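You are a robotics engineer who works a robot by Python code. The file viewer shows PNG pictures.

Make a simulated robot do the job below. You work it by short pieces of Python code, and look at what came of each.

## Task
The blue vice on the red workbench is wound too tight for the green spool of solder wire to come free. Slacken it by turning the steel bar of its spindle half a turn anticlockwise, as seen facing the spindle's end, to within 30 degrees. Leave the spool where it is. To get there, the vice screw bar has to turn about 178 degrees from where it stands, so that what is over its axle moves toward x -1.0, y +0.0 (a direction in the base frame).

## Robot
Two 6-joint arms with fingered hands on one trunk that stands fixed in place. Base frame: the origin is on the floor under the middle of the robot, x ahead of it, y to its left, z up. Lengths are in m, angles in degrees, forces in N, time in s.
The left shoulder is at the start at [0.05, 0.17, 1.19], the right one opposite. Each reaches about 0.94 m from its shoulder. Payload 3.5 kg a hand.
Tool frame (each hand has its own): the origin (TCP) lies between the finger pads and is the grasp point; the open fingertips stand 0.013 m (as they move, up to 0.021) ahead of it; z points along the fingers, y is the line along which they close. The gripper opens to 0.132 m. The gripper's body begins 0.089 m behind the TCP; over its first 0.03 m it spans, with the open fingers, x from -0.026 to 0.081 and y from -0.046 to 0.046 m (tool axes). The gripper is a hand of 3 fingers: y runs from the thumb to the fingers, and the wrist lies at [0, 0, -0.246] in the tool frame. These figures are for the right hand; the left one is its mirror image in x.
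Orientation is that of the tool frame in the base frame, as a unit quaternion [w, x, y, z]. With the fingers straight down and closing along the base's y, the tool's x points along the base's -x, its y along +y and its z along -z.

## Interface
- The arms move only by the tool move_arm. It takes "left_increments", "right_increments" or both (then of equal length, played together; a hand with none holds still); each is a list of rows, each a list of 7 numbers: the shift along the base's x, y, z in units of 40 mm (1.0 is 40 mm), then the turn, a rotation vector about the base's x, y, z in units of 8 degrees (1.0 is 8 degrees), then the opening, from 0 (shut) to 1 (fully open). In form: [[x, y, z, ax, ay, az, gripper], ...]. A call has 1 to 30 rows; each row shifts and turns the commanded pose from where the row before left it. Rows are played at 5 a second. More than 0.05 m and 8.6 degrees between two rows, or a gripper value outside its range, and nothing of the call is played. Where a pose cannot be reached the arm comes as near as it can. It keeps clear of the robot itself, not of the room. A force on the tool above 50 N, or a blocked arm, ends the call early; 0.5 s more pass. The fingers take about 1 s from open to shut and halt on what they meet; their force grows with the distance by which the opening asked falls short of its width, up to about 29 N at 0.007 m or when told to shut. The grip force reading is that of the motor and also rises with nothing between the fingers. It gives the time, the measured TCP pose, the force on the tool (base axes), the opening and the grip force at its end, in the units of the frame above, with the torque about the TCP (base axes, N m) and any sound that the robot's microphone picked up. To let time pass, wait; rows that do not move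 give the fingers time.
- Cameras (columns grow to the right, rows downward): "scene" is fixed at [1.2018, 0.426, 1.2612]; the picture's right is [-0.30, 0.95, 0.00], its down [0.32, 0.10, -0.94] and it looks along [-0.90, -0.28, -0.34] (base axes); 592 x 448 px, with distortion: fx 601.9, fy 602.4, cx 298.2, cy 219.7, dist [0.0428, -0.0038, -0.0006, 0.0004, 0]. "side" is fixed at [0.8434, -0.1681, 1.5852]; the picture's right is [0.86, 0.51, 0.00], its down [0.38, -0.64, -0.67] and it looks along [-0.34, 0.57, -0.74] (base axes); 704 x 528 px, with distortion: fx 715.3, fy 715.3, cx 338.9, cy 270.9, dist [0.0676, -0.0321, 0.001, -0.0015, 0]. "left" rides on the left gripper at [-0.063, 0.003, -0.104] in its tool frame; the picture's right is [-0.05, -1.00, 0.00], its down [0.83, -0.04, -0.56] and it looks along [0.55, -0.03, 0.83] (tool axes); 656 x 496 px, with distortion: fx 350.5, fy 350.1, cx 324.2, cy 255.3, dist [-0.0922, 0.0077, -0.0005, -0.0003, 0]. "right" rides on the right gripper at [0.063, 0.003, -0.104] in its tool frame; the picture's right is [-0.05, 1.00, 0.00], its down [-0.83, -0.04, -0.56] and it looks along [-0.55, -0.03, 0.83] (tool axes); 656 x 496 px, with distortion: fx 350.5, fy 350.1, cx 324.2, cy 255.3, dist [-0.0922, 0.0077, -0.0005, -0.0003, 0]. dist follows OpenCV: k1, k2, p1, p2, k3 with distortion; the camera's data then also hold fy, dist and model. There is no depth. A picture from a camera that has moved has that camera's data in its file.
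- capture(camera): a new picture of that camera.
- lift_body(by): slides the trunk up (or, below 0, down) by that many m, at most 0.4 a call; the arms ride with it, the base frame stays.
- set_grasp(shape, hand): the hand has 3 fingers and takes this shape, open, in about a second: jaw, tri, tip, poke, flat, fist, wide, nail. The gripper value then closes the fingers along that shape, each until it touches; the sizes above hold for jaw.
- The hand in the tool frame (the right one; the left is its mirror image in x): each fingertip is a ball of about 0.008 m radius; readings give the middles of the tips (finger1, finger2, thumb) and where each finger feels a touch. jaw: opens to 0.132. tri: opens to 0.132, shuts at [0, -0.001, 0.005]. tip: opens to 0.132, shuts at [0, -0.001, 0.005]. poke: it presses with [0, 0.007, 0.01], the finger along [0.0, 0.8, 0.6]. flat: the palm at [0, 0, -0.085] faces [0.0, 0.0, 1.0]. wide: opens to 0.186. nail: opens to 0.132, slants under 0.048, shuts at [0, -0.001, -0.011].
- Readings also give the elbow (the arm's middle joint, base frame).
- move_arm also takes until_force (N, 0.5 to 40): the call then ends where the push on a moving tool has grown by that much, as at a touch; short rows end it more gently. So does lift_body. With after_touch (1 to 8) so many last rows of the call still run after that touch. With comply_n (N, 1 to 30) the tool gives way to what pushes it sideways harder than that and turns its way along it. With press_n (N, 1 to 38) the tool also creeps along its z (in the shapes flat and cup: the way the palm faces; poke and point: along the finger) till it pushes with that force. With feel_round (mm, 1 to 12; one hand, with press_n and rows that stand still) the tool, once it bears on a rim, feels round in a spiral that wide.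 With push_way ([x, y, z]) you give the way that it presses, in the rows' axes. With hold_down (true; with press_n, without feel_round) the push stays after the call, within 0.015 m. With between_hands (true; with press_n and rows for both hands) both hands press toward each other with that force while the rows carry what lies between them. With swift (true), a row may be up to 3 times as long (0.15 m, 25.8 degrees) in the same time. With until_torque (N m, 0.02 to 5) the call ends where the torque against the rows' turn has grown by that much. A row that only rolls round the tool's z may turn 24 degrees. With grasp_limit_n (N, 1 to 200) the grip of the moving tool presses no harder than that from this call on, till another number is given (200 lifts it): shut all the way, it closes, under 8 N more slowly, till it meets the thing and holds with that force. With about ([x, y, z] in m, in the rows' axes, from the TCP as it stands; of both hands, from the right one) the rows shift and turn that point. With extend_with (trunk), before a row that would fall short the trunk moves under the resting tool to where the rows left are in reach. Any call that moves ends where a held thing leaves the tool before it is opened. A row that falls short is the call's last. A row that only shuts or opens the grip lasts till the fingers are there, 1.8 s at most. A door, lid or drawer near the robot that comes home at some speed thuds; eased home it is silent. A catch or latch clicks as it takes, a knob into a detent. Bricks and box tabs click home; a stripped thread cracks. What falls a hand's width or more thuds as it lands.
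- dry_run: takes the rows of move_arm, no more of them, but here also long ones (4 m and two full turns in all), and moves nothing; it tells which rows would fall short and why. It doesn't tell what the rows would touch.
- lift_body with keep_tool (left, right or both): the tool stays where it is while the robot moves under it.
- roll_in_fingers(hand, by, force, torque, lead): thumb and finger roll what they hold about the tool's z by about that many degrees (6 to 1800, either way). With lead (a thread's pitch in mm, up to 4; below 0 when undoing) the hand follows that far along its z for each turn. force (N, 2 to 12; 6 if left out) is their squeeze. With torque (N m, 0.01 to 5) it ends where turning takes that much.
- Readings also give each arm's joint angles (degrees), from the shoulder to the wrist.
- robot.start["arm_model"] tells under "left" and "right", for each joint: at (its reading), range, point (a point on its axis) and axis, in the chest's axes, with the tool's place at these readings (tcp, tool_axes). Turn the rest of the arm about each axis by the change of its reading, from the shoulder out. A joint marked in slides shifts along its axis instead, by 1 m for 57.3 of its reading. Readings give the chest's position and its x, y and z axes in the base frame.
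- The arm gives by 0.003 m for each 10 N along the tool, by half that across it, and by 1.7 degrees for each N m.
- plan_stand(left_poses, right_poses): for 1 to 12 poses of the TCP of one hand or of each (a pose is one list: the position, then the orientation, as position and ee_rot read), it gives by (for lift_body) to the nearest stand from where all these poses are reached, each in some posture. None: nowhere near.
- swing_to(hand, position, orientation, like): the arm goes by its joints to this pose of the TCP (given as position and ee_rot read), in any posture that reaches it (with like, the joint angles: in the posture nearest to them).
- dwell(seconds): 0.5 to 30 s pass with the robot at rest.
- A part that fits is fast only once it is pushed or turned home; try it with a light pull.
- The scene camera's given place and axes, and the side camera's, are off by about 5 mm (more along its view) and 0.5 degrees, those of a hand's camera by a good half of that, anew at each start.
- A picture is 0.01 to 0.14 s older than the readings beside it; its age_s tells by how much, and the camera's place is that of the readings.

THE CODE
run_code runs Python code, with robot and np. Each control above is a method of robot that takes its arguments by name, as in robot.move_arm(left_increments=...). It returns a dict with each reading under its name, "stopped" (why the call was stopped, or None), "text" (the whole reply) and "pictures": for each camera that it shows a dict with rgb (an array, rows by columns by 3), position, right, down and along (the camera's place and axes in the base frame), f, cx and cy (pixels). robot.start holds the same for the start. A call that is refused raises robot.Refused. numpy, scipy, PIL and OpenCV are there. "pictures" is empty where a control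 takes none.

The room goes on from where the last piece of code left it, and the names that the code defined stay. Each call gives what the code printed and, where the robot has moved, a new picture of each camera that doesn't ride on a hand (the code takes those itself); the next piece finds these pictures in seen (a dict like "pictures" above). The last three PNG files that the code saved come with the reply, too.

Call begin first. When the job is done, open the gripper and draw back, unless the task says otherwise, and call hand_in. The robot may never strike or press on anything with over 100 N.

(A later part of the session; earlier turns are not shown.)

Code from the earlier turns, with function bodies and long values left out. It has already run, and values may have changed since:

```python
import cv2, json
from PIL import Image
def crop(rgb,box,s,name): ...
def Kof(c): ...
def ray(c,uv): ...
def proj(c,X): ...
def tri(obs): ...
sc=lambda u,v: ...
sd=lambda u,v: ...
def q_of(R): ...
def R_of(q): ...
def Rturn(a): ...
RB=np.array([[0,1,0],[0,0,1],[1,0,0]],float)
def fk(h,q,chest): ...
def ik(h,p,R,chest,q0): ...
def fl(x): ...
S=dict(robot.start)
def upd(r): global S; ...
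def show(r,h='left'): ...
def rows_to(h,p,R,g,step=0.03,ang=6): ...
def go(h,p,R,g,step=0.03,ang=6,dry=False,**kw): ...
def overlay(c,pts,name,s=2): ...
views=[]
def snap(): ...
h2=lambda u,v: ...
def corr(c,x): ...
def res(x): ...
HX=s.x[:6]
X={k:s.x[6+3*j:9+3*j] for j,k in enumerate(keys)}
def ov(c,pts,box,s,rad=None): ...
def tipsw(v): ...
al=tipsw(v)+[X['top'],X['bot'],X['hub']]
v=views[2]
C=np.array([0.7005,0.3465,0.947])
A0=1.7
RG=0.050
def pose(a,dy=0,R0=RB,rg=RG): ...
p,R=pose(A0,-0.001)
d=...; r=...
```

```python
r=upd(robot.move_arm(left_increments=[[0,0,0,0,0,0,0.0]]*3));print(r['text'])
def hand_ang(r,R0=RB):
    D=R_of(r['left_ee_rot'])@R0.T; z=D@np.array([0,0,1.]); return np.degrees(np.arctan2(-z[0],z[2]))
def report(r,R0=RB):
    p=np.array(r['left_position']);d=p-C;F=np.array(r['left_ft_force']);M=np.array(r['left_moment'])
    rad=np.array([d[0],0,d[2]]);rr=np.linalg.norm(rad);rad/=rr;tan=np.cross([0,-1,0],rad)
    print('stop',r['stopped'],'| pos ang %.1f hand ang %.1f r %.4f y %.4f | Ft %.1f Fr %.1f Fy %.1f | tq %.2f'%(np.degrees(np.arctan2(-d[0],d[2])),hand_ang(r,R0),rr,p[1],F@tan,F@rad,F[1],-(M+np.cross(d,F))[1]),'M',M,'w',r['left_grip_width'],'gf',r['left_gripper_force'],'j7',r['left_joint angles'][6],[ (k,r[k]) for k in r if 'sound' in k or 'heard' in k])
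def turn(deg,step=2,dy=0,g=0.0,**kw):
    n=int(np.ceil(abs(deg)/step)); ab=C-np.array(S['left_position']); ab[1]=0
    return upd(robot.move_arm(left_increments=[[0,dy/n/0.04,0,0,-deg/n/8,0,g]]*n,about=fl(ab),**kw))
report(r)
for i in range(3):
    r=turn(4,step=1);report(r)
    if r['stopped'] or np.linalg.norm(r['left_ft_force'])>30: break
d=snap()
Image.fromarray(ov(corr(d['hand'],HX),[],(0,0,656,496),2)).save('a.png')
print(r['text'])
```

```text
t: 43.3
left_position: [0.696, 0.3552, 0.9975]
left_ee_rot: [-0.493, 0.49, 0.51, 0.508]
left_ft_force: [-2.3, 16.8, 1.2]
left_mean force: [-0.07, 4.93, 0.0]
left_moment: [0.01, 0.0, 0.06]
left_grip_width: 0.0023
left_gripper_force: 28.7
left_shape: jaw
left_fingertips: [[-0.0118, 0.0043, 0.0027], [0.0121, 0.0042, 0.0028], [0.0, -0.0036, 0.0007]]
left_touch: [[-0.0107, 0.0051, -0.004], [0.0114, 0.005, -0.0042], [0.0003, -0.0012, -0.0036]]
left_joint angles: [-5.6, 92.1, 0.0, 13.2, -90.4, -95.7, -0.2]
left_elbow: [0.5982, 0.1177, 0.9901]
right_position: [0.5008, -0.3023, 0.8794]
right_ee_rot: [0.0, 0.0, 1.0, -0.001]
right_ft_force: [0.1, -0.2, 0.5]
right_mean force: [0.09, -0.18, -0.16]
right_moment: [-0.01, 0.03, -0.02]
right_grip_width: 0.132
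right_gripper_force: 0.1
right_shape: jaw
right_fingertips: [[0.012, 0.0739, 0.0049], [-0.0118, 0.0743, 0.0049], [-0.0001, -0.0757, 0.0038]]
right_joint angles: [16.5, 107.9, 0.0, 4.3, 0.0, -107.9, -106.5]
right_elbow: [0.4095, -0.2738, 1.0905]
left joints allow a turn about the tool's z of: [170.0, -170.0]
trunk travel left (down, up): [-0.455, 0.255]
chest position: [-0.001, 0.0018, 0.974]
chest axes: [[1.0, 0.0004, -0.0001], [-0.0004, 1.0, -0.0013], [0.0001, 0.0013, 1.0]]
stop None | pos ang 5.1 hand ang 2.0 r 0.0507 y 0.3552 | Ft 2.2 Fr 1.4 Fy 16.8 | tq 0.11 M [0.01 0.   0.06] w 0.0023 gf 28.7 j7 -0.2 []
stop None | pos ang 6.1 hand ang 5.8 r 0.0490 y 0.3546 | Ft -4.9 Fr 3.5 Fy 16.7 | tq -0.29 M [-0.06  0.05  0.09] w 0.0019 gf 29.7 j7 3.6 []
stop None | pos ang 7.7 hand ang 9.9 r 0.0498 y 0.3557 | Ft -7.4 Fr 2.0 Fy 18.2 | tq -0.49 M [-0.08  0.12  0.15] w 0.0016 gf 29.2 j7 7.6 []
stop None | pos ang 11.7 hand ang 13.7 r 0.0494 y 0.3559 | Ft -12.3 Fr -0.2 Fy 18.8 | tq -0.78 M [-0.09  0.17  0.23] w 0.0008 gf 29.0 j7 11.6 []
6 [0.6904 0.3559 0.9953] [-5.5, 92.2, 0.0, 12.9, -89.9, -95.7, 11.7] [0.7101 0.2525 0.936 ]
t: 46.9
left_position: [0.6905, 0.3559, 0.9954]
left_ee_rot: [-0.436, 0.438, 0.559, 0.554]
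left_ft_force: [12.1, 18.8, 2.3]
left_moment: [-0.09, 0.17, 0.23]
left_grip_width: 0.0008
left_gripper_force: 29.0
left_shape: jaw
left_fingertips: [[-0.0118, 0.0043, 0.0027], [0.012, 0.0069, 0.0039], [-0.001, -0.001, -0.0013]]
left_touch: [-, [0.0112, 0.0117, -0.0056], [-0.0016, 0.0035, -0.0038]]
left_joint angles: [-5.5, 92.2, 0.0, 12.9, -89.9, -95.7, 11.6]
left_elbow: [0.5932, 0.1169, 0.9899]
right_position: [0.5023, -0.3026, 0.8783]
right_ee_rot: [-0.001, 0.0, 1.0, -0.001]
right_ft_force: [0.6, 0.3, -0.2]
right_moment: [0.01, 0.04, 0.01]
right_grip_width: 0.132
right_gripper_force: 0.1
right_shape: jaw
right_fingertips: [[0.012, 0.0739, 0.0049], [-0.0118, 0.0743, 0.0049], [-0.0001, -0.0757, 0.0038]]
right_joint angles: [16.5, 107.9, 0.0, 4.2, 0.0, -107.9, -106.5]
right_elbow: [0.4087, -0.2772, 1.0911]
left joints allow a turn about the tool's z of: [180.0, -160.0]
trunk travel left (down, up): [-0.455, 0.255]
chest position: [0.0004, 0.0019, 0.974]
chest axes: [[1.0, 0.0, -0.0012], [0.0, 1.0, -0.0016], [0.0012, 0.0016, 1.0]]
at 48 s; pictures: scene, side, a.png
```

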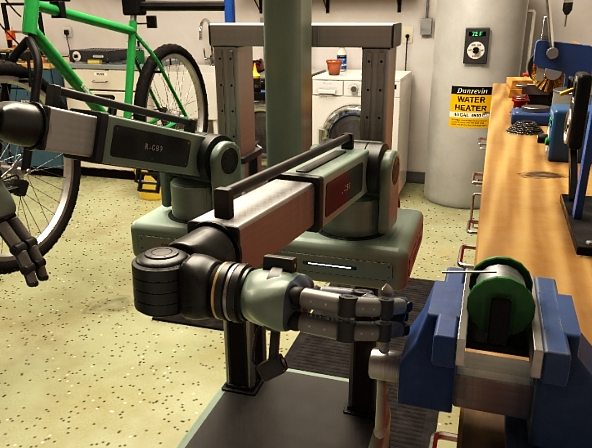

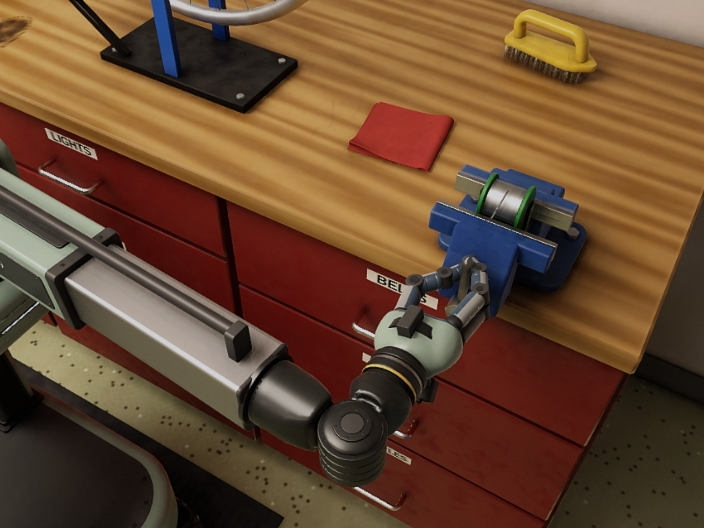

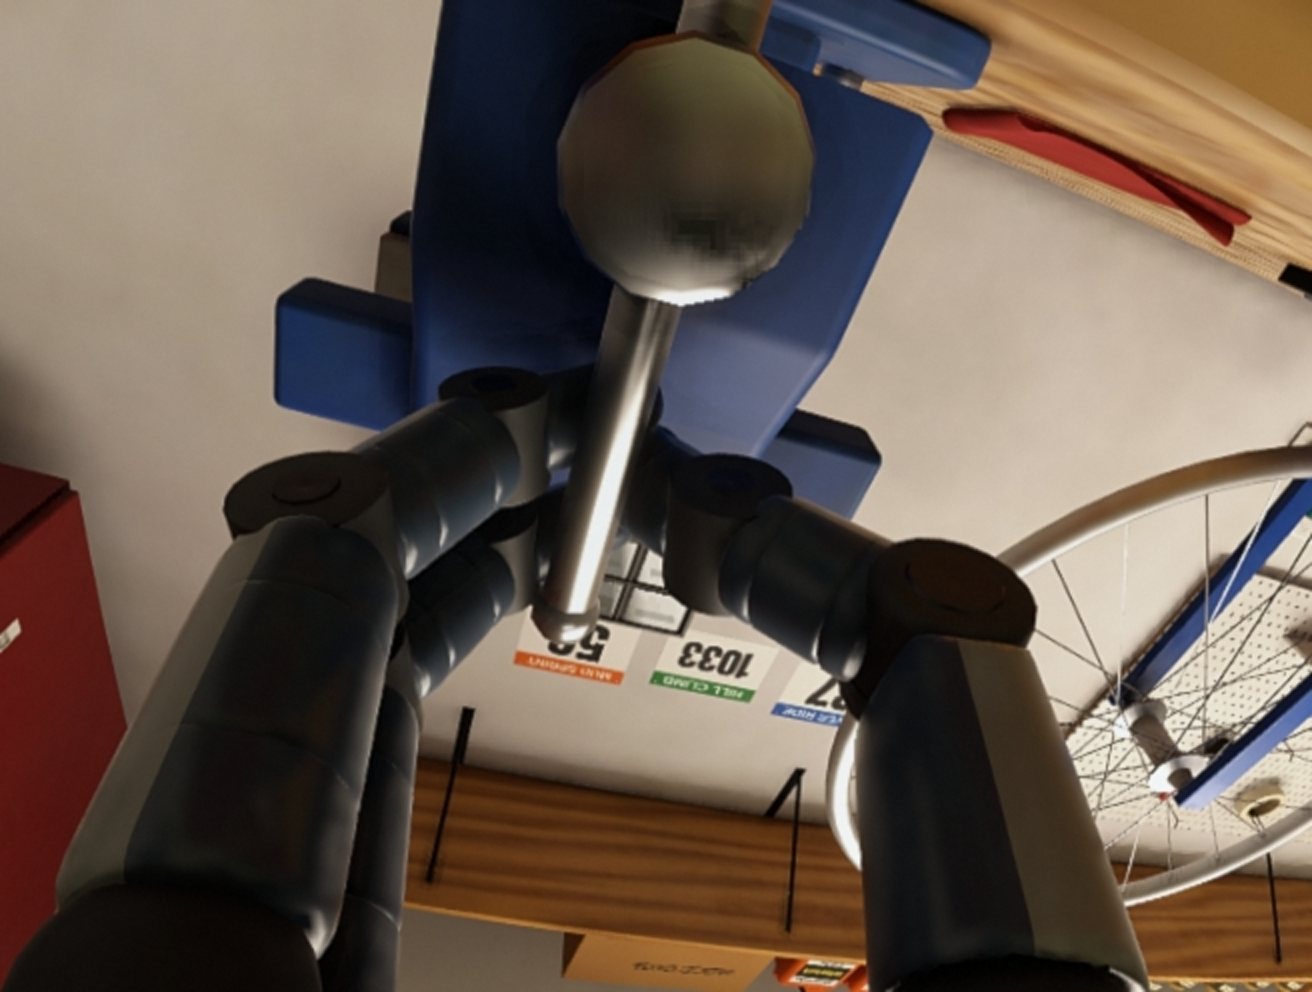

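```python
for i in range(4):
    r=upd(robot.move_arm(left_increments=[[-0.001/0.04,0,0,0,0,0,0]]*3));report(r);print('   ',r['left_fingertips'],r.get('left_touch'))
    if r['stopped'] or np.linalg.norm(r['left_ft_force'])>36: break
d=snap()
Image.fromarray(ov(corr(d['hand'],HX),[],(0,0,656,496),2)).save('a.png')
Image.fromarray(ov(d['scene'],[],(280,240,460,448),5)).save('b.png')
Image.fromarray(ov(d['side'],[X['top'],X['bot']],(380,200,560,380),5)).save('c.png')
```

```text
stop None | pos ang 12.4 hand ang 13.8 r 0.0495 y 0.3572 | Ft -16.3 Fr -0.4 Fy 21.5 | tq -0.98 M [-0.11  0.17  0.32] w 0.0002 gf 29.0 j7 11.7 []
    [[-0.0127, 0.0054, 0.0037], [0.0124, 0.008, 0.0047], [-0.0002, 0.0013, -0.0016]] [[-0.0105, 0.008, -0.004], [0.012, 0.014, -0.0063], [-0.0028, 0.0034, -0.0028]]
stop None | pos ang 15.6 hand ang 14.0 r 0.0502 y 0.3576 | Ft -16.7 Fr -0.7 Fy 22.3 | tq -0.96 M [-0.12  0.12  0.35] w 0.0002 gf 28.9 j7 11.8 []
    [[-0.0119, 0.0056, 0.0038], [0.0124, 0.008, 0.0047], [0.0, 0.0021, -0.002]] [[-0.0103, 0.0093, -0.0038], [0.0123, 0.0142, -0.0056], [-0.0013, 0.0056, -0.004]]
stop None | pos ang 18.1 hand ang 14.1 r 0.0500 y 0.3562 | Ft -22.8 Fr 0.6 Fy 23.4 | tq -1.18 M [-0.22  0.04  0.39] w 0.0 gf 29.2 j7 12.0 []
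    [[-0.0117, 0.0075, 0.0041], [0.012, 0.0099, 0.0049], [-0.0006, 0.0028, -0.0013]] [[-0.0111, 0.0097, -0.0005], [0.0117, 0.0158, -0.006], [-0.002, 0.0071, -0.0057]]
stop None | pos ang 17.9 hand ang 14.0 r 0.0498 y 0.3560 | Ft -28.1 Fr 0.2 Fy 22.9 | tq -1.45 M [-0.24  0.05  0.45] w 0.0 gf 28.7 j7 11.9 []
    [[-0.0115, 0.0087, 0.0037], [0.0115, 0.0098, 0.0064], [-0.0004, 0.0039, -0.0023]] [[-0.0119, 0.0105, 0.0013], [0.0116, 0.018, -0.0068], [-0.0015, 0.0079, -0.0056]]
7 [0.6851 0.356  0.9944] [-5.6, 92.2, 0.0, 12.4, -89.8, -95.9, 11.9] [0.7048 0.2513 0.9353]
at 52 s; pictures: scene, side, a.png, b.png, c.png
```

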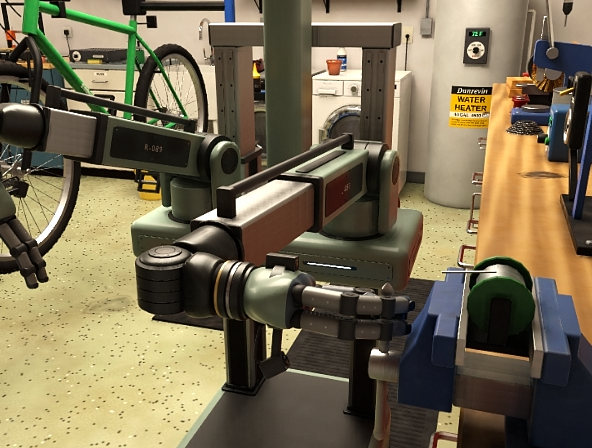

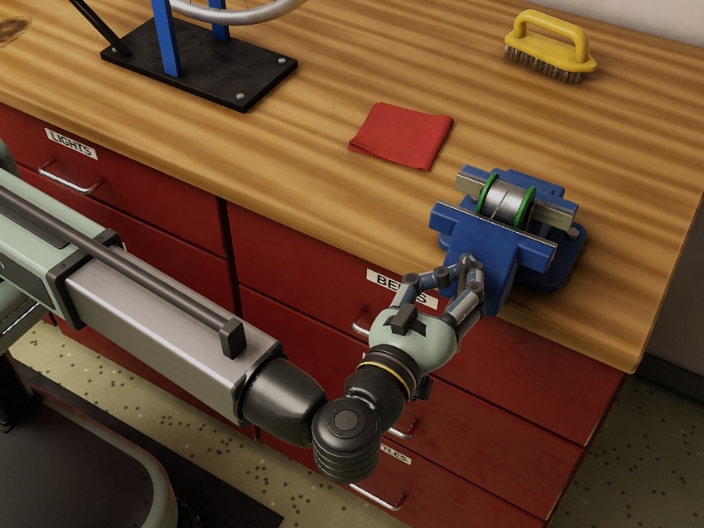

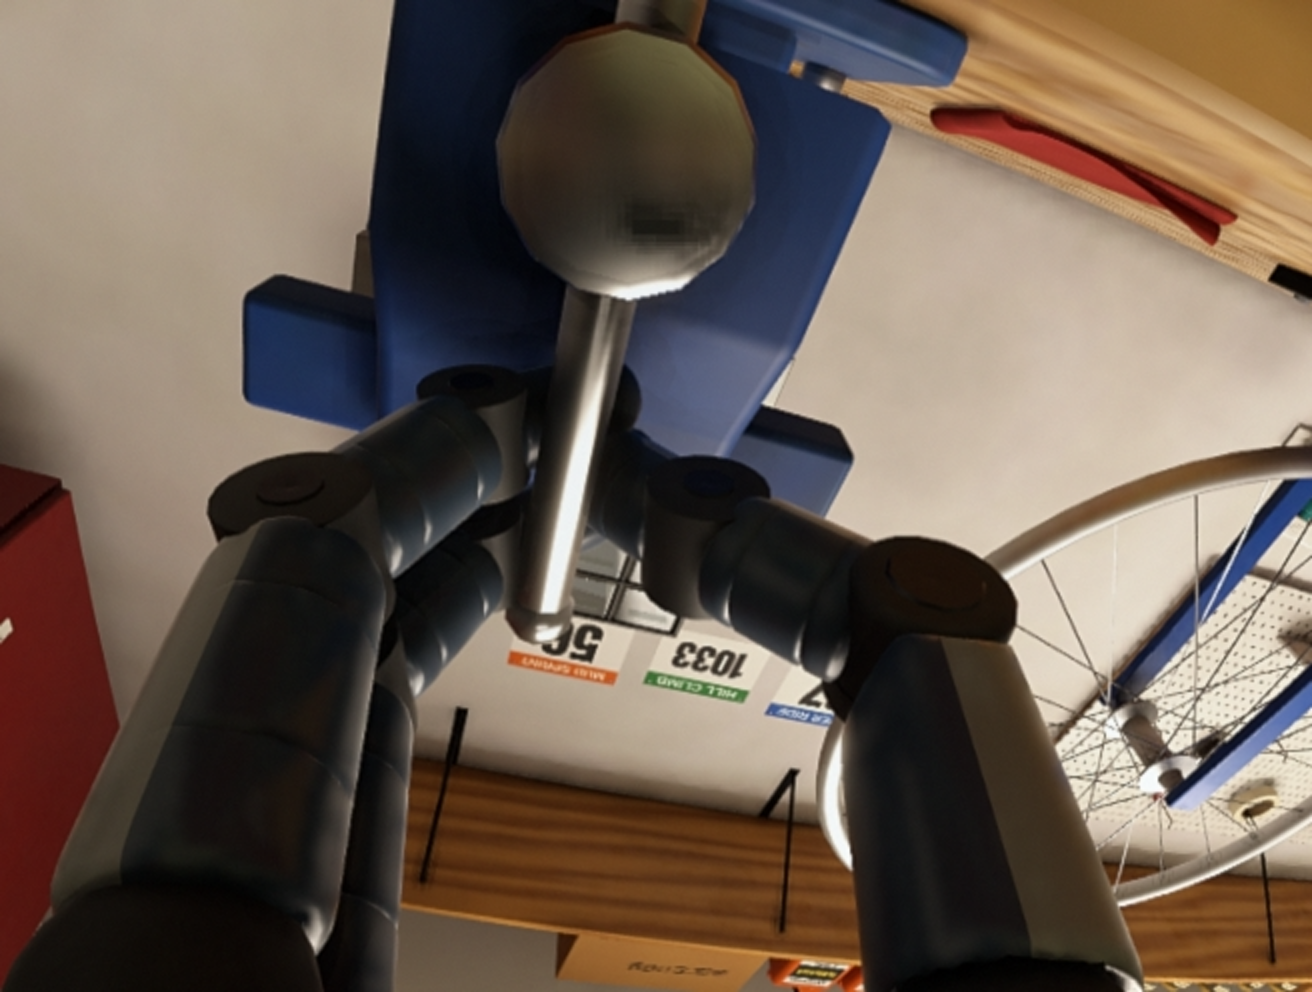

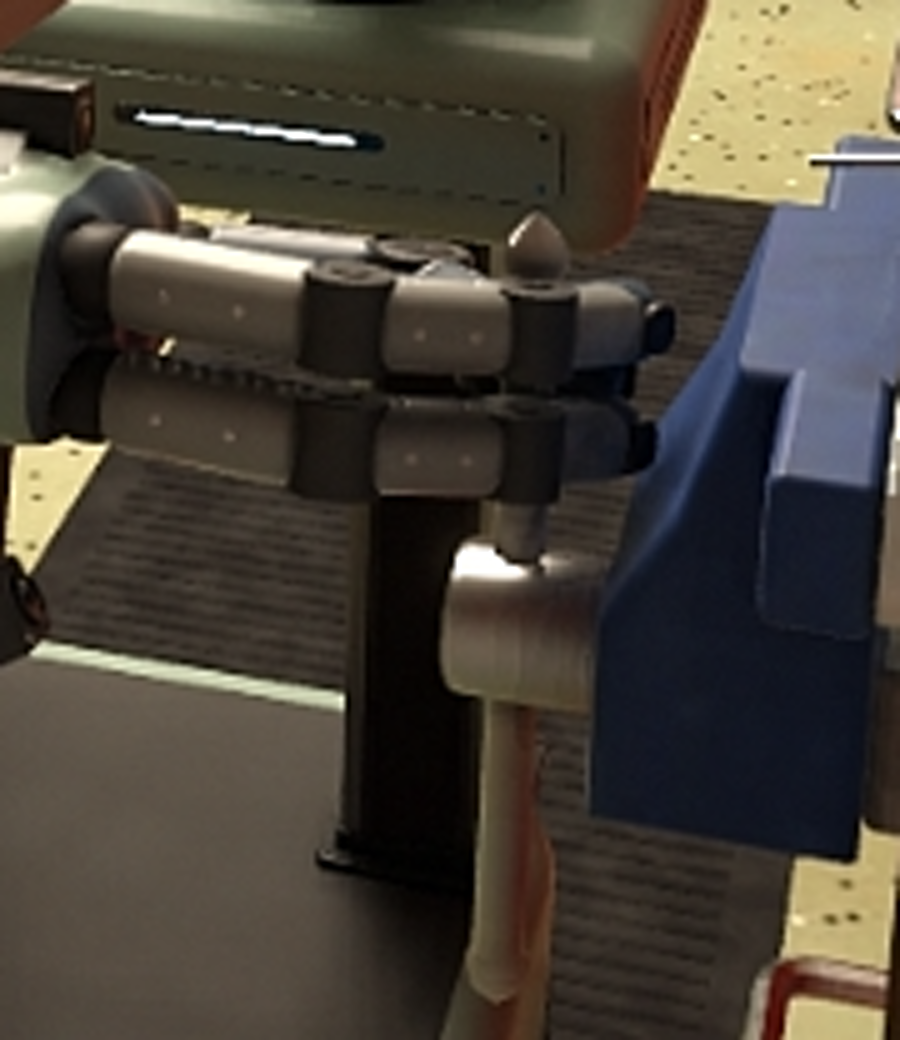

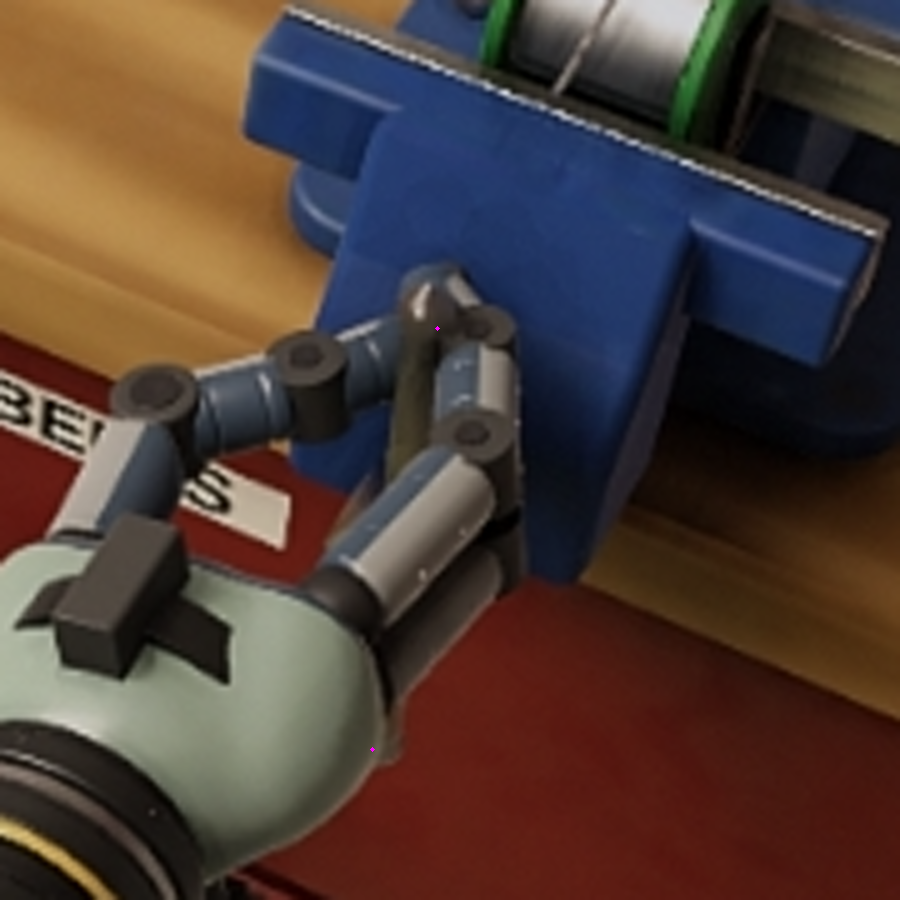

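```python
r=upd(robot.move_arm(left_increments=[[0.002/0.04,0,0,0,0,0,0]]*6));report(r)
r=turn(-6,step=2);report(r)
r=upd(robot.move_arm(left_increments=[[0,0,0,0,0,0,g] for g in (0.05,0.1,0.15,0.2,0.3,0.35,0.35)]));report(r)
r=upd(robot.move_arm(left_increments=[[0,-0.01/0.04,0,0,0,0,0.35]]*6));report(r)
GO=0.84
def spose(h,y):
    R=Rturn(h)@RB; p=C-R@np.array([0.006,-0.0005,0]); p[1]=y; return p,R
p,R=spose(-110,0.29)
go('left',p,R,GO,ang=8,dry=True)
r=go('left',p,R,GO,ang=8);show(r);print(r['left_fingertips'])
d=snap()
def barpts(a,y=None):
    c=C.copy()
    if y: c[1]=y
    return [c+Rturn(a)@np.array([0,0,0.0755]),c-Rturn(a)@np.array([0,0,0.0755])]
Image.fromarray(ov(corr(d['hand'],HX),[X['top'],X['bot'],X['hub']],(0,0,656,496),2)).save('a.png')
```

```text
stop None | pos ang 14.0 hand ang 14.0 r 0.0498 y 0.3569 | Ft -5.8 Fr -0.9 Fy 20.1 | tq -0.36 M [-0.13  0.07  0.25] w 0.0 gf 28.6 j7 11.8 []
stop None | pos ang 11.6 hand ang 8.3 r 0.0507 y 0.3568 | Ft 3.5 Fr 1.8 Fy 19.4 | tq 0.20 M [-0.09 -0.02  0.1 ] w 0.0 gf 29.1 j7 6.0 []
stop None | pos ang 10.2 hand ang 8.3 r 0.0542 y 0.3574 | Ft -1.3 Fr 1.8 Fy -2.9 | tq -0.03 M [ 0.   -0.04 -0.12] w 0.0467 gf 0.1 j7 5.6 []
stop None | pos ang 8.5 hand ang 8.1 r 0.0494 y 0.2861 | Ft 0.5 Fr 0.2 Fy -1.5 | tq 0.02 M [-0.01  0.    0.  ] w 0.0458 gf 0.1 j7 6.1 []
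every row is in reach
left fingertips at the last pose, as now bent (base frame): [[0.673, 0.294, 0.925], [0.695, 0.294, 0.916], [0.705, 0.293, 0.979]]
t 64.9 stopped None
   position [0.6934, 0.2889, 0.9483]
   ee_rot [-0.695, 0.697, -0.122, -0.125]
   ft_force [0.3, -0.6, 0.1]
   moment [-0.02, 0.0, -0.03]
   grip_width 0.1101
   gripper_force 0.1
   joint angles [-11.1, 87.9, 0.0, 13.6, -89.4, -101.2, -108.0]
[[-0.012, 0.063, 0.0049], [0.012, 0.0626, 0.0055], [0.0002, -0.0649, 0.0035]]
8 [0.6936 0.2886 0.9488] [-11.1, 87.9, 0.0, 13.6, -89.4, -101.2, -108.0] [0.6342 0.1847 0.9668]
at 66 s; pictures: scene, side, a.png
```

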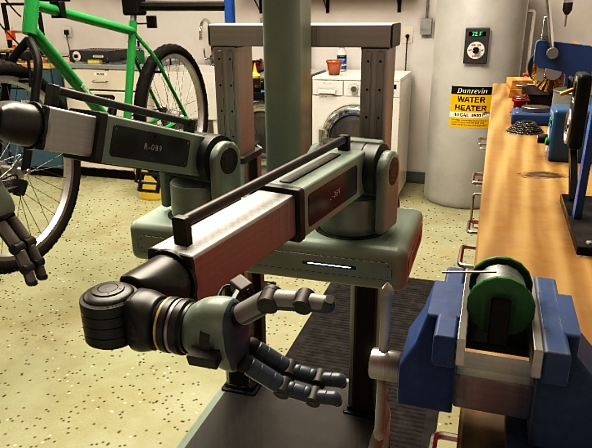

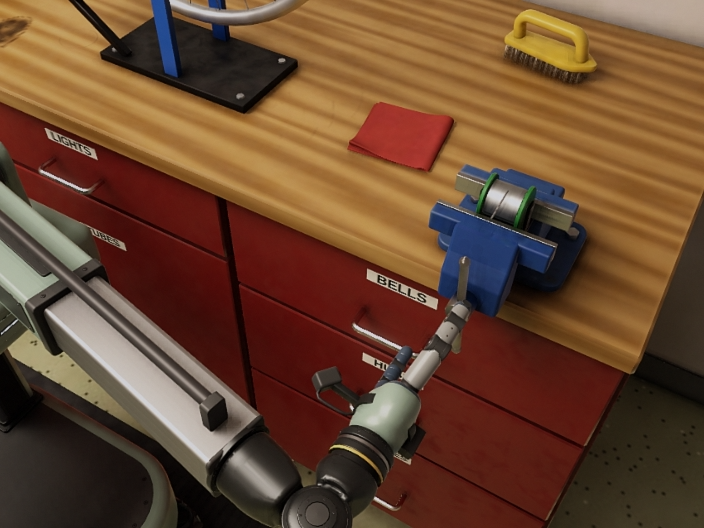

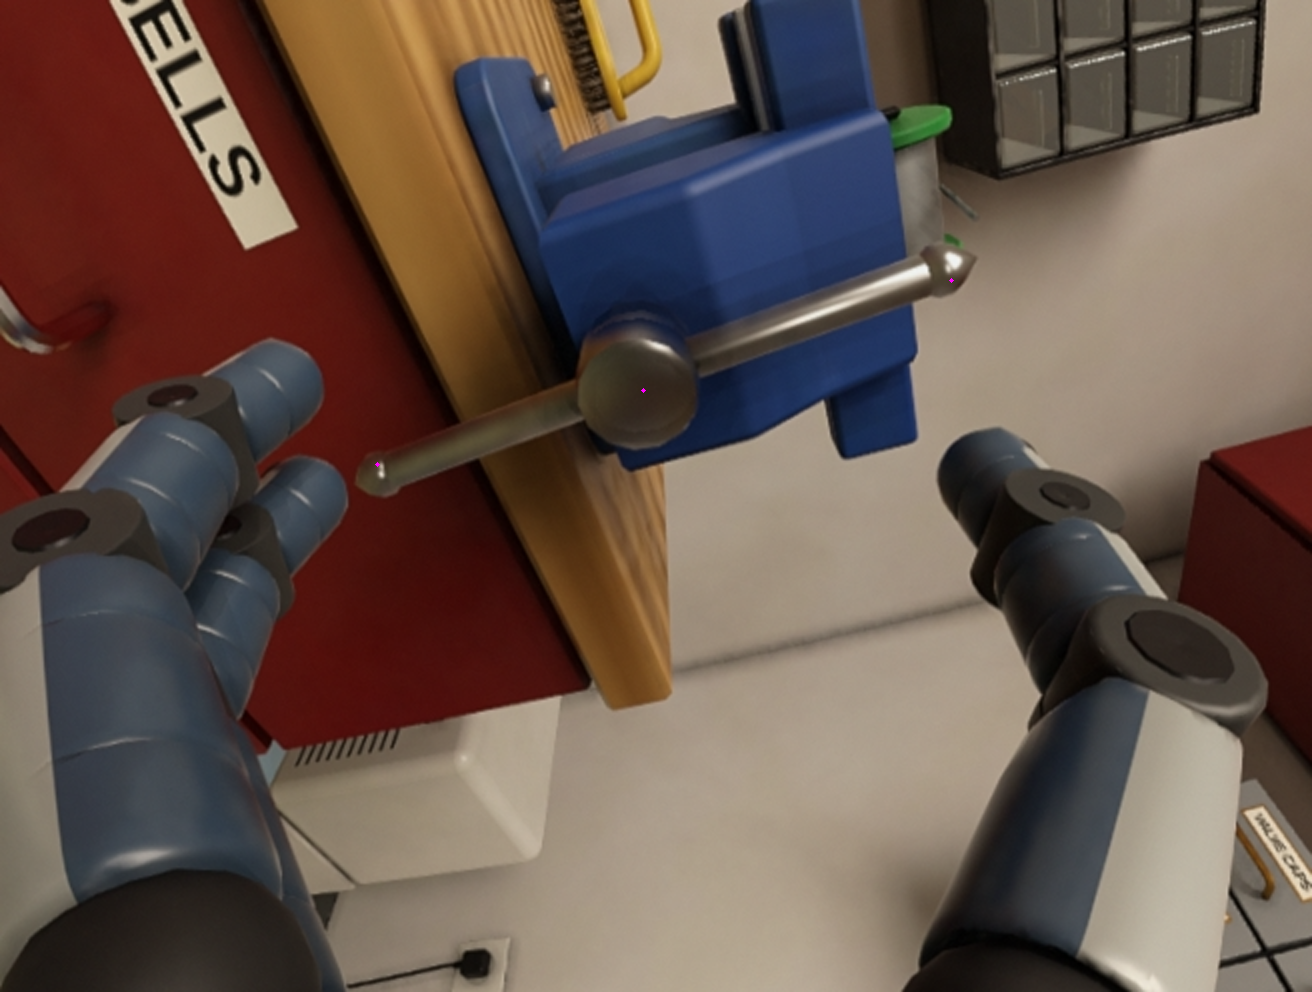

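```python
GO=0.80
p,R=spose(-110,0.32)
r=go('left',p,R,GO,step=0.01);show(r)
p,R=spose(-110,0.3505)
r=go('left',p,R,GO,step=0.006,until_force=4);show(r)
def rep2(r):
    p=np.array(r['left_position']);R=R_of(r['left_ee_rot']);F=np.array(r['left_ft_force']);M=np.array(r['left_moment'])
    c=p+R@np.array([0.006,-0.0005,0])
    print('stop',r['stopped'],'| h %.1f'%hand_ang(r),'centre err',np.round((c-C)*1000,1),'F',F,'tq %.2f'%(-(M+np.cross(p-C,F))[1]),'j7',r['left_joint angles'][6])
    print('     tips',r['left_fingertips'],'touch',r.get('left_touch'),[(k,r[k]) for k in r if 'sound' in k or 'heard' in k])
def roll(deg,step=2,shift=(0,0,0),**kw):
    n=int(np.ceil(abs(deg)/step)); ab=R_of(S['left_ee_rot'])@np.array([0.006,-0.0005,0])
    return upd(robot.move_arm(left_increments=[fl(np.array(shift)/n/0.04)+[0,-deg/n/8,0,GO]]*n,about=fl(ab),**kw))
rep2(r)
if not r['stopped']:
    for i in range(3):
        r=roll(3,step=1);rep2(r)
        if r['stopped']:break
d=snap()
Image.fromarray(ov(corr(d['hand'],HX),[],(0,0,656,496),2)).save('a.png')
Image.fromarray(ov(d['scene'],[],(280,240,460,448),5)).save('b.png')
```

```text
t 66.8 stopped None
   position [0.6948, 0.3208, 0.9491]
   ee_rot [0.698, -0.694, 0.126, 0.123]
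   ft_force [0.4, -0.8, 0.2]
   moment [0.0, -0.02, 0.0]
   grip_width 0.103
   gripper_force 0.0
   joint angles [-8.4, 87.7, 0.0, 13.3, -90.0, -98.0, -108.0]
t 68.5 stopped None
   position [0.6948, 0.3502, 0.9482]
   ee_rot [-0.695, 0.698, -0.125, -0.122]
   ft_force [0.7, 0.4, 0.5]
   moment [-0.04, 0.01, 0.02]
   grip_width 0.103
   gripper_force 0.1
   joint angles [-5.8, 87.9, 0.0, 13.1, -89.5, -95.6, -108.0]
stop None | h -110.1 centre err [ 0.1  3.7 -0.4] F [0.7 0.4 0.5] tq -0.01 j7 -108.0
     tips [[-0.0115, 0.0613, 0.0055], [0.0127, 0.0605, 0.0048], [0.001, -0.0614, 0.0039]] touch None []
stop None | h -107.1 centre err [ 0.5  3.3 -0.3] F [ 0.7 -0.1  0.3] tq 0.03 j7 -104.9
     tips [[-0.0115, 0.0613, 0.0055], [0.0127, 0.0605, 0.0048], [0.001, -0.0614, 0.0039]] touch None []
stop None | h -104.1 centre err [ 0.6  3.8 -0.5] F [ 0.1 -0.6  0.6] tq -0.05 j7 -101.7
     tips [[-0.0115, 0.0613, 0.0055], [0.0127, 0.0605, 0.0048], [0.001, -0.0614, 0.0039]] touch None []
stop None | h -101.8 centre err [ 0.4  4.  -1. ] F [-1.1  1.7  0.7] tq -0.54 j7 -99.4
     tips [[-0.0115, 0.0613, 0.0055], [0.0127, 0.0605, 0.0048], [0.001, -0.0614, 0.0039]] touch [None, [0.0173, 0.0612, -0.0042], [-0.0066, -0.0611, -0.0048]] []
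9 [0.6949 0.3506 0.9467] [-5.8, 87.8, 0.0, 13.1, -89.5, -95.8, -99.5] [0.6343 0.2468 0.9575]
at 72 s; pictures: scene, side, a.png, b.png
```

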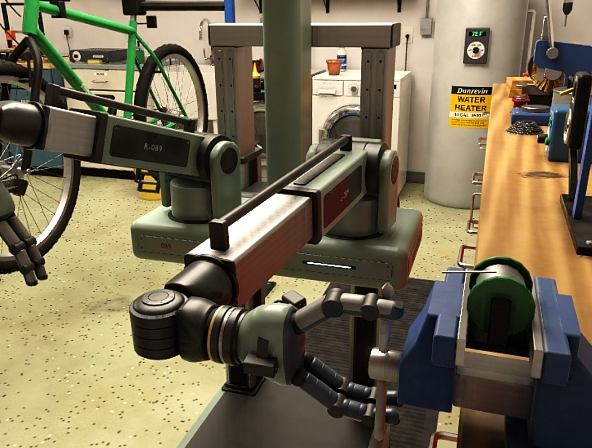

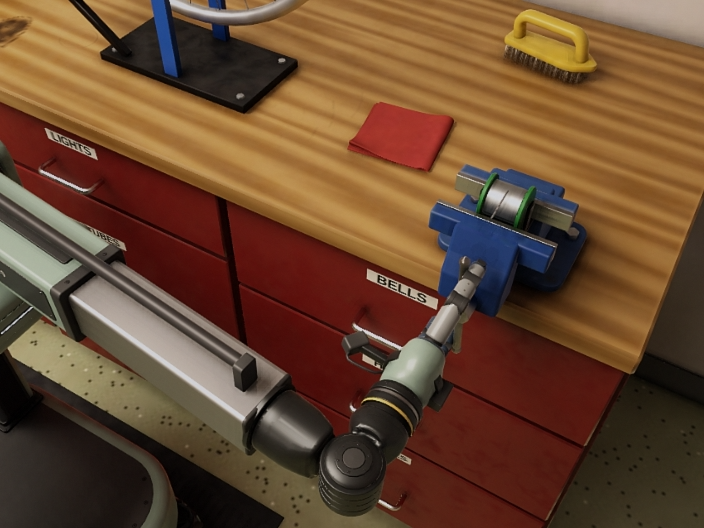

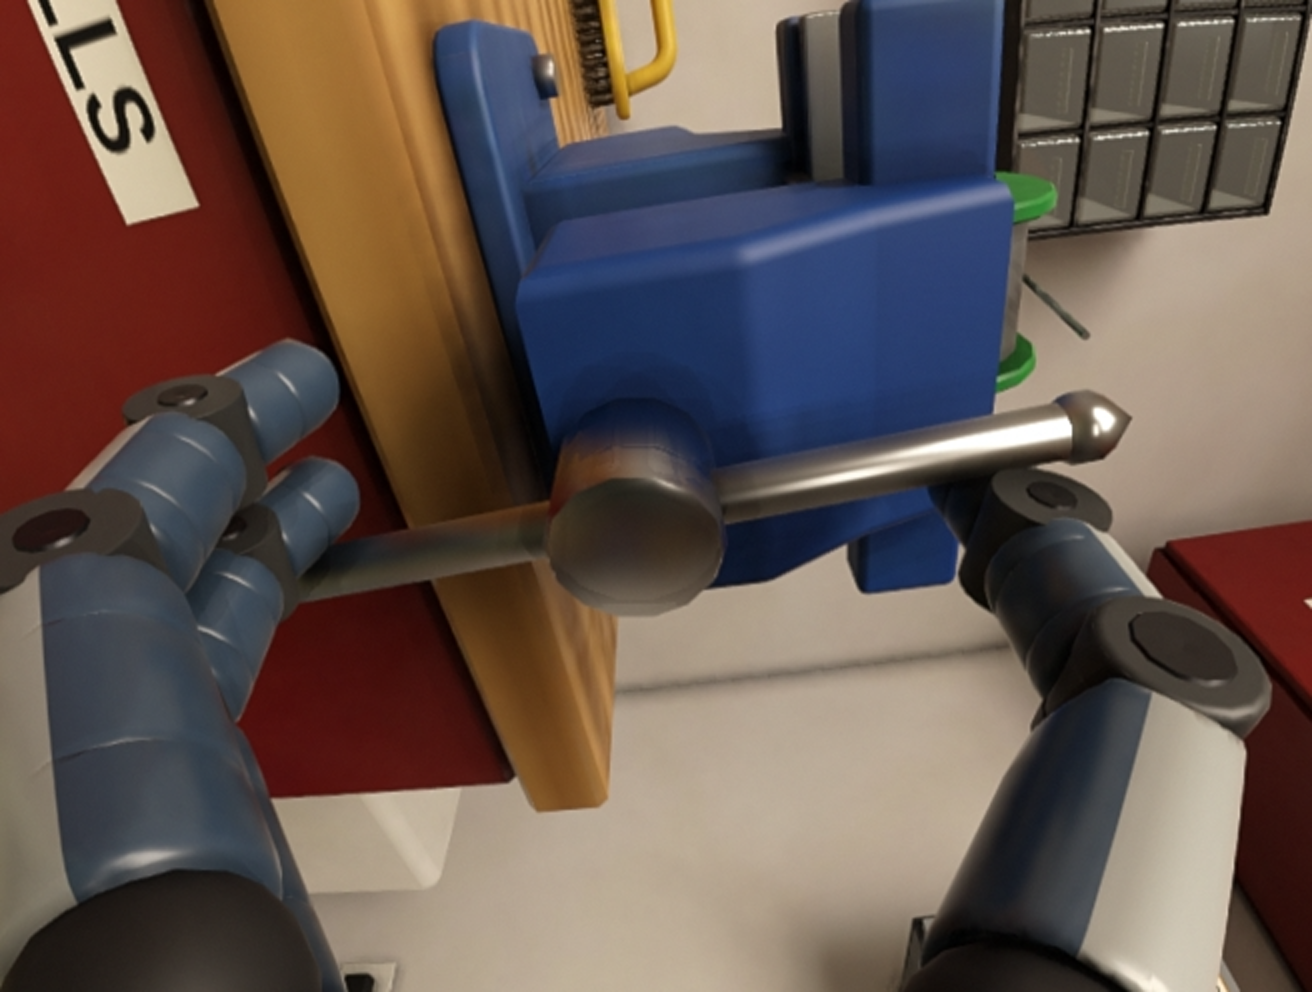

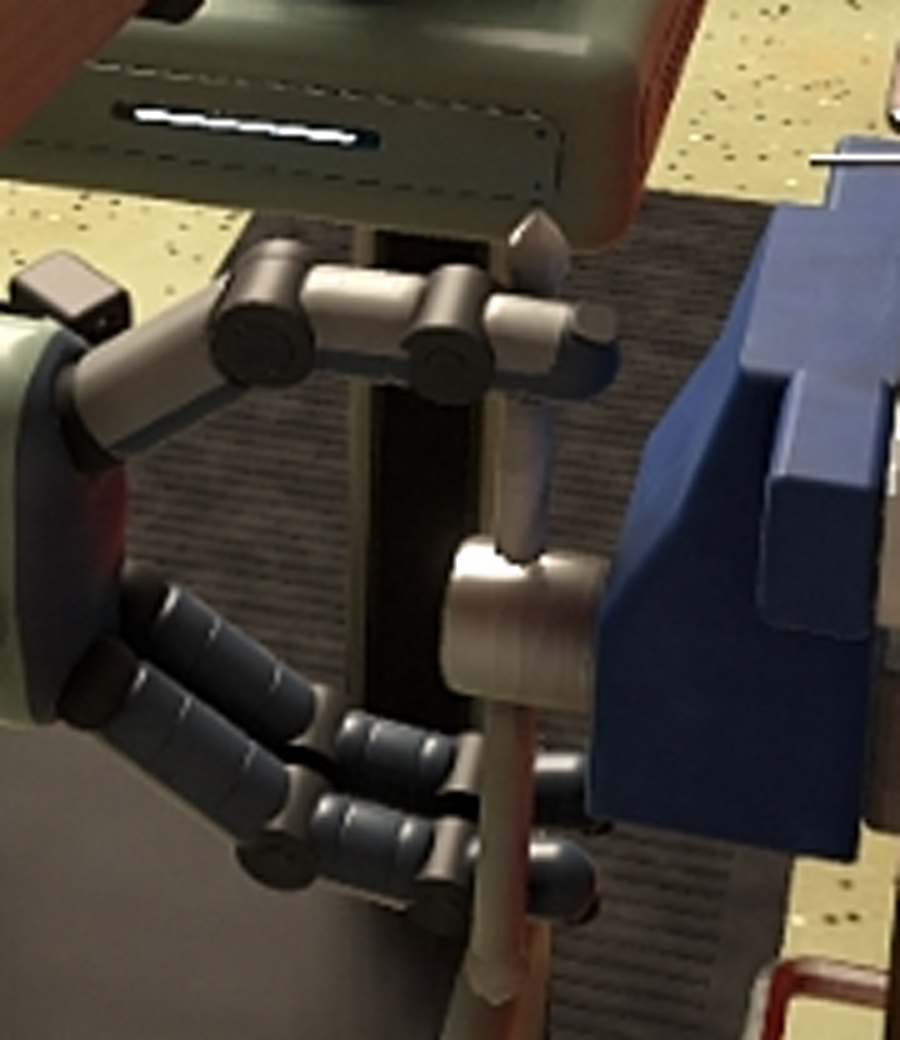

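```python
def tq(r):
    p=np.array(r['left_position']);return -(np.array(r['left_moment'])+np.cross(p-C,r['left_ft_force']))[1]
for i in range(7):
    r=roll(3,step=1);rep2(r)
    if r['stopped'] or abs(tq(r))>2.6 or np.linalg.norm(r['left_ft_force'])>20:break
d=snap()
Image.fromarray(ov(corr(d['hand'],HX),[],(0,0,656,496),2)).save('a.png')
Image.fromarray(ov(d['side'],[X['top'],X['bot']],(380,160,600,380),4)).save('b.png')
```

```text
stop None | h -100.6 centre err [ 0.3  3.6 -1.1] F [-1.7  1.5  0.7] tq -1.63 j7 -98.3
     tips [[-0.0115, 0.0613, 0.0055], [0.0107, 0.0622, 0.0059], [0.0003, -0.0622, 0.004]] touch [None, [0.0164, 0.0618, -0.0036], [-0.0058, -0.0614, -0.0055]] []
stop None | h -97.9 centre err [-0.6  3.3 -1.8] F [-1.4  0.5  1.5] tq -1.60 j7 -95.5
     tips [[-0.0115, 0.0613, 0.0055], [0.0117, 0.0612, 0.006], [0.0003, -0.0622, 0.004]] touch [None, [0.016, 0.0627, -0.0039], [-0.0055, -0.0625, -0.0045]] []
stop None | h -94.8 centre err [-0.6  2.9 -1.3] F [-1.3  1.3  1.6] tq -1.50 j7 -92.4
     tips [[-0.0115, 0.0613, 0.0055], [0.0117, 0.0612, 0.006], [0.0002, -0.0621, 0.0049]] touch [None, [0.0161, 0.0619, -0.0034], [-0.0054, -0.0606, -0.0049]] []
stop None | h -91.4 centre err [-0.6  3.  -1. ] F [-1.7  0.9  2.6] tq -1.38 j7 -88.9
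     tips [[-0.0115, 0.0613, 0.0055], [0.0117, 0.0612, 0.006], [0.0002, -0.0621, 0.0049]] touch [None, [0.0168, 0.0618, -0.0056], [-0.0068, -0.0611, -0.005]] []
stop None | h -88.4 centre err [ 0.4  4.4 -0.7] F [-2.   0.7  1.7] tq -1.26 j7 -85.8
     tips [[-0.0115, 0.0613, 0.0055], [0.0117, 0.0612, 0.006], [0.0002, -0.0621, 0.0049]] touch [None, [0.0166, 0.0615, -0.0041], [-0.0061, -0.061, -0.0051]] []
stop None | h -85.1 centre err [ 0.4  4.5 -0.9] F [-1.3  0.1  2. ] tq -1.19 j7 -82.7
     tips [[-0.0115, 0.0613, 0.0055], [0.0119, 0.0599, 0.0051], [0.0002, -0.0621, 0.0049]] touch [None, [0.0168, 0.0612, -0.005], [-0.0066, -0.0607, -0.0055]] []
stop None | h -81.8 centre err [ 0.3  3.5 -0.5] F [-0.1  0.   3.1] tq -1.15 j7 -79.2
     tips [[-0.0115, 0.0613, 0.0055], [0.0113, 0.0611, 0.0049], [0.0002, -0.0621, 0.0049]] touch [None, [0.0169, 0.0613, -0.0036], [-0.0057, -0.0609, -0.0052]] []
10 [0.6949 0.3499 0.9452] [-5.8, 87.5, 0.0, 13.1, -89.6, -95.8, -79.1] [0.6341 0.2465 0.9328]
at 80 s; pictures: scene, side, a.png, b.png
```

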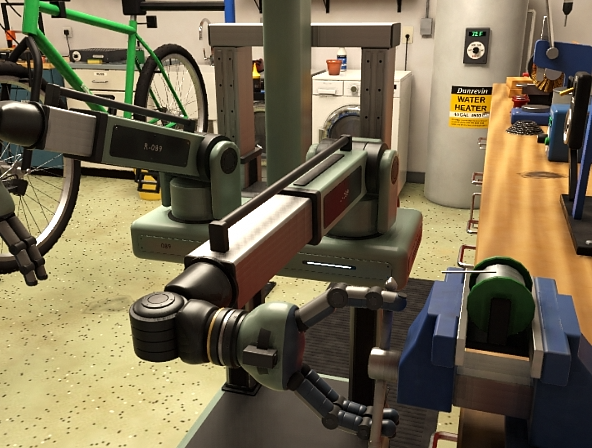

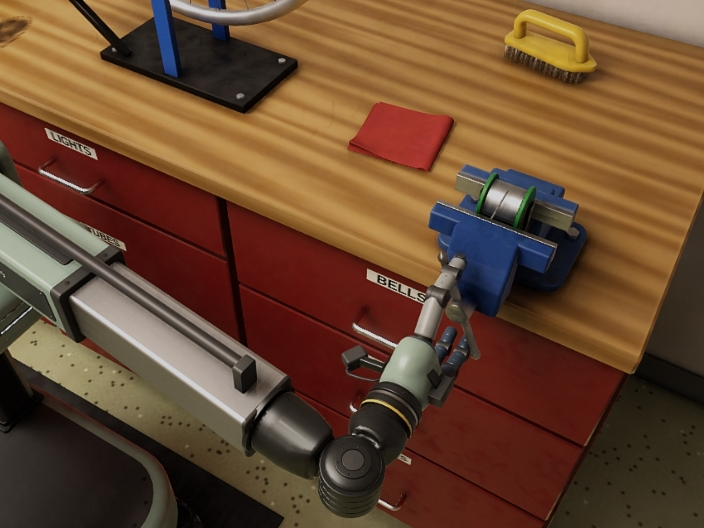

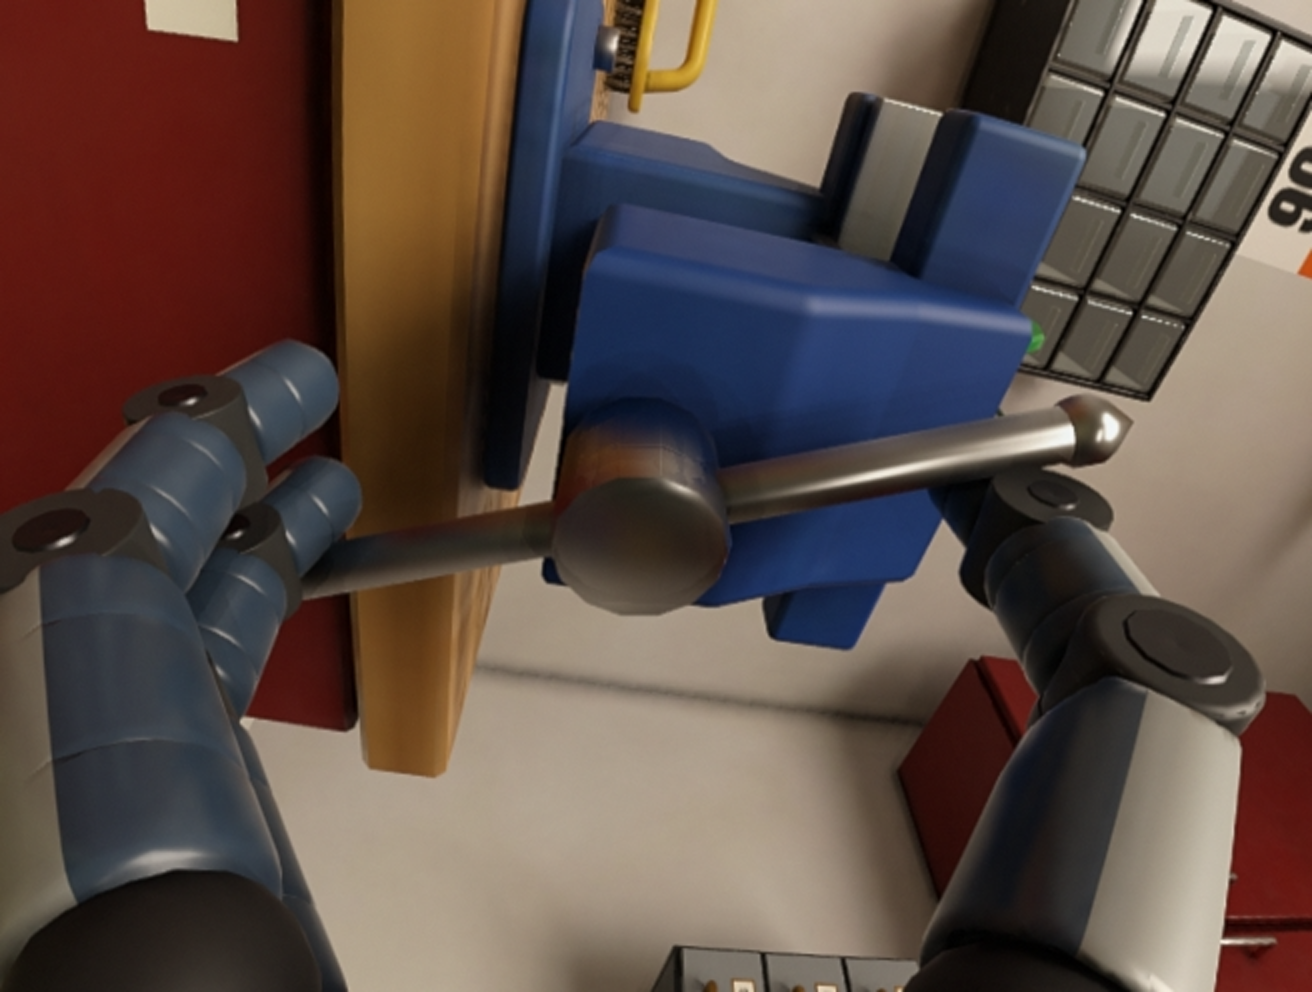

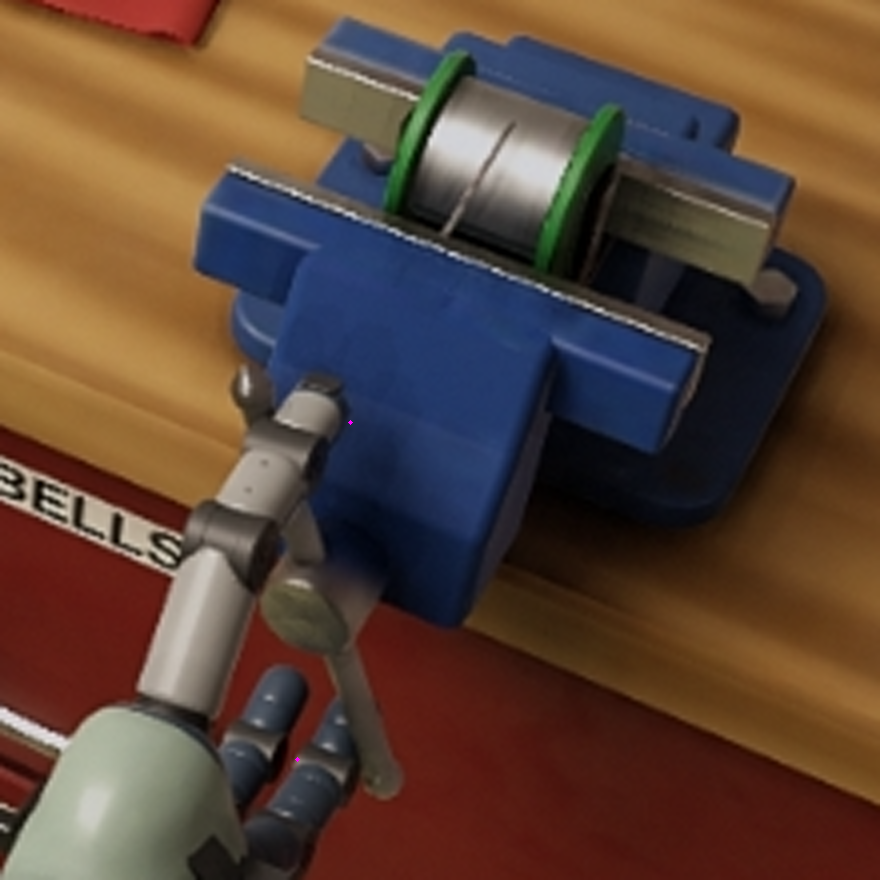

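```python
for i in range(6):
    r=roll(12,step=2);rep2(r)
    if r['stopped'] or abs(tq(r))>2.2 or np.linalg.norm(r['left_ft_force'])>12:break
d=snap()
Image.fromarray(ov(corr(d['hand'],HX),barpts(hand_ang(r)+105.5),(0,0,656,496),2)).save('a.png')
Image.fromarray(ov(d['side'],barpts(hand_ang(r)+105.5,0.344),(380,160,600,380),4)).save('b.png')
```

```text
stop None | h -69.2 centre err [-0.7  3.4  0.7] F [-0.8  0.2  2. ] tq -0.78 j7 -66.8
     tips [[-0.0115, 0.0613, 0.0055], [0.0123, 0.0609, 0.0038], [0.0001, -0.061, 0.0043]] touch [None, [0.0167, 0.0614, -0.0033], [-0.0066, -0.06, -0.0053]] []
stop None | h -57.0 centre err [ 1.1  3.1 -0.3] F [ 0.3 -0.3  2.9] tq -0.59 j7 -54.3
     tips [[-0.0115, 0.0613, 0.0055], [0.0119, 0.0599, 0.0063], [-0.0004, -0.0616, 0.0051]] touch [None, [0.0171, 0.0608, -0.0035], [-0.007, -0.06, -0.0041]] []
stop None | h -44.8 centre err [ 1.2  2.8 -0.6] F [-1.4 -0.8  2.1] tq -0.41 j7 -42.1
     tips [[-0.0115, 0.0613, 0.0055], [0.012, 0.0603, 0.0058], [-0.0002, -0.0617, 0.0043]] touch [None, [0.0173, 0.0615, -0.005], [-0.0065, -0.0593, -0.0052]] []
stop None | h -32.6 centre err [1.1 4.7 0.9] F [-1.6  0.   1.4] tq -0.31 j7 -29.9
     tips [[-0.0115, 0.0613, 0.0055], [0.0117, 0.0607, 0.0049], [0.0005, -0.0621, 0.0043]] touch [None, [0.018, 0.0613, -0.0055], [-0.0067, -0.0617, -0.0059]] []
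stop None | h -20.1 centre err [ 1.7  3.5 -0.3] F [ 0.9 -0.6  2.5] tq -0.24 j7 -17.2
     tips [[-0.0115, 0.0613, 0.0055], [0.0117, 0.0607, 0.0049], [0.0005, -0.0621, 0.0043]] touch [None, [0.0174, 0.0609, -0.0047], [-0.0069, -0.0596, -0.0046]] []
stop None | h -8.3 centre err [ 0.1  4.2 -0.7] F [ 0.  -1.   3.1] tq -0.20 j7 -5.3
     tips [[-0.0115, 0.0613, 0.0055], [0.0114, 0.0608, 0.0062], [0.0002, -0.0609, 0.0034]] touch [None, [0.0189, 0.0607, -0.0055], [-0.007, -0.06, -0.0063]] []
11 [0.7002 0.3512 0.9402] [-5.7, 87.1, 0.0, 13.4, -89.8, -95.8, -5.2] [0.6948 0.2474 0.8783]
at 91 s; pictures: scene, side, a.png, b.png
```

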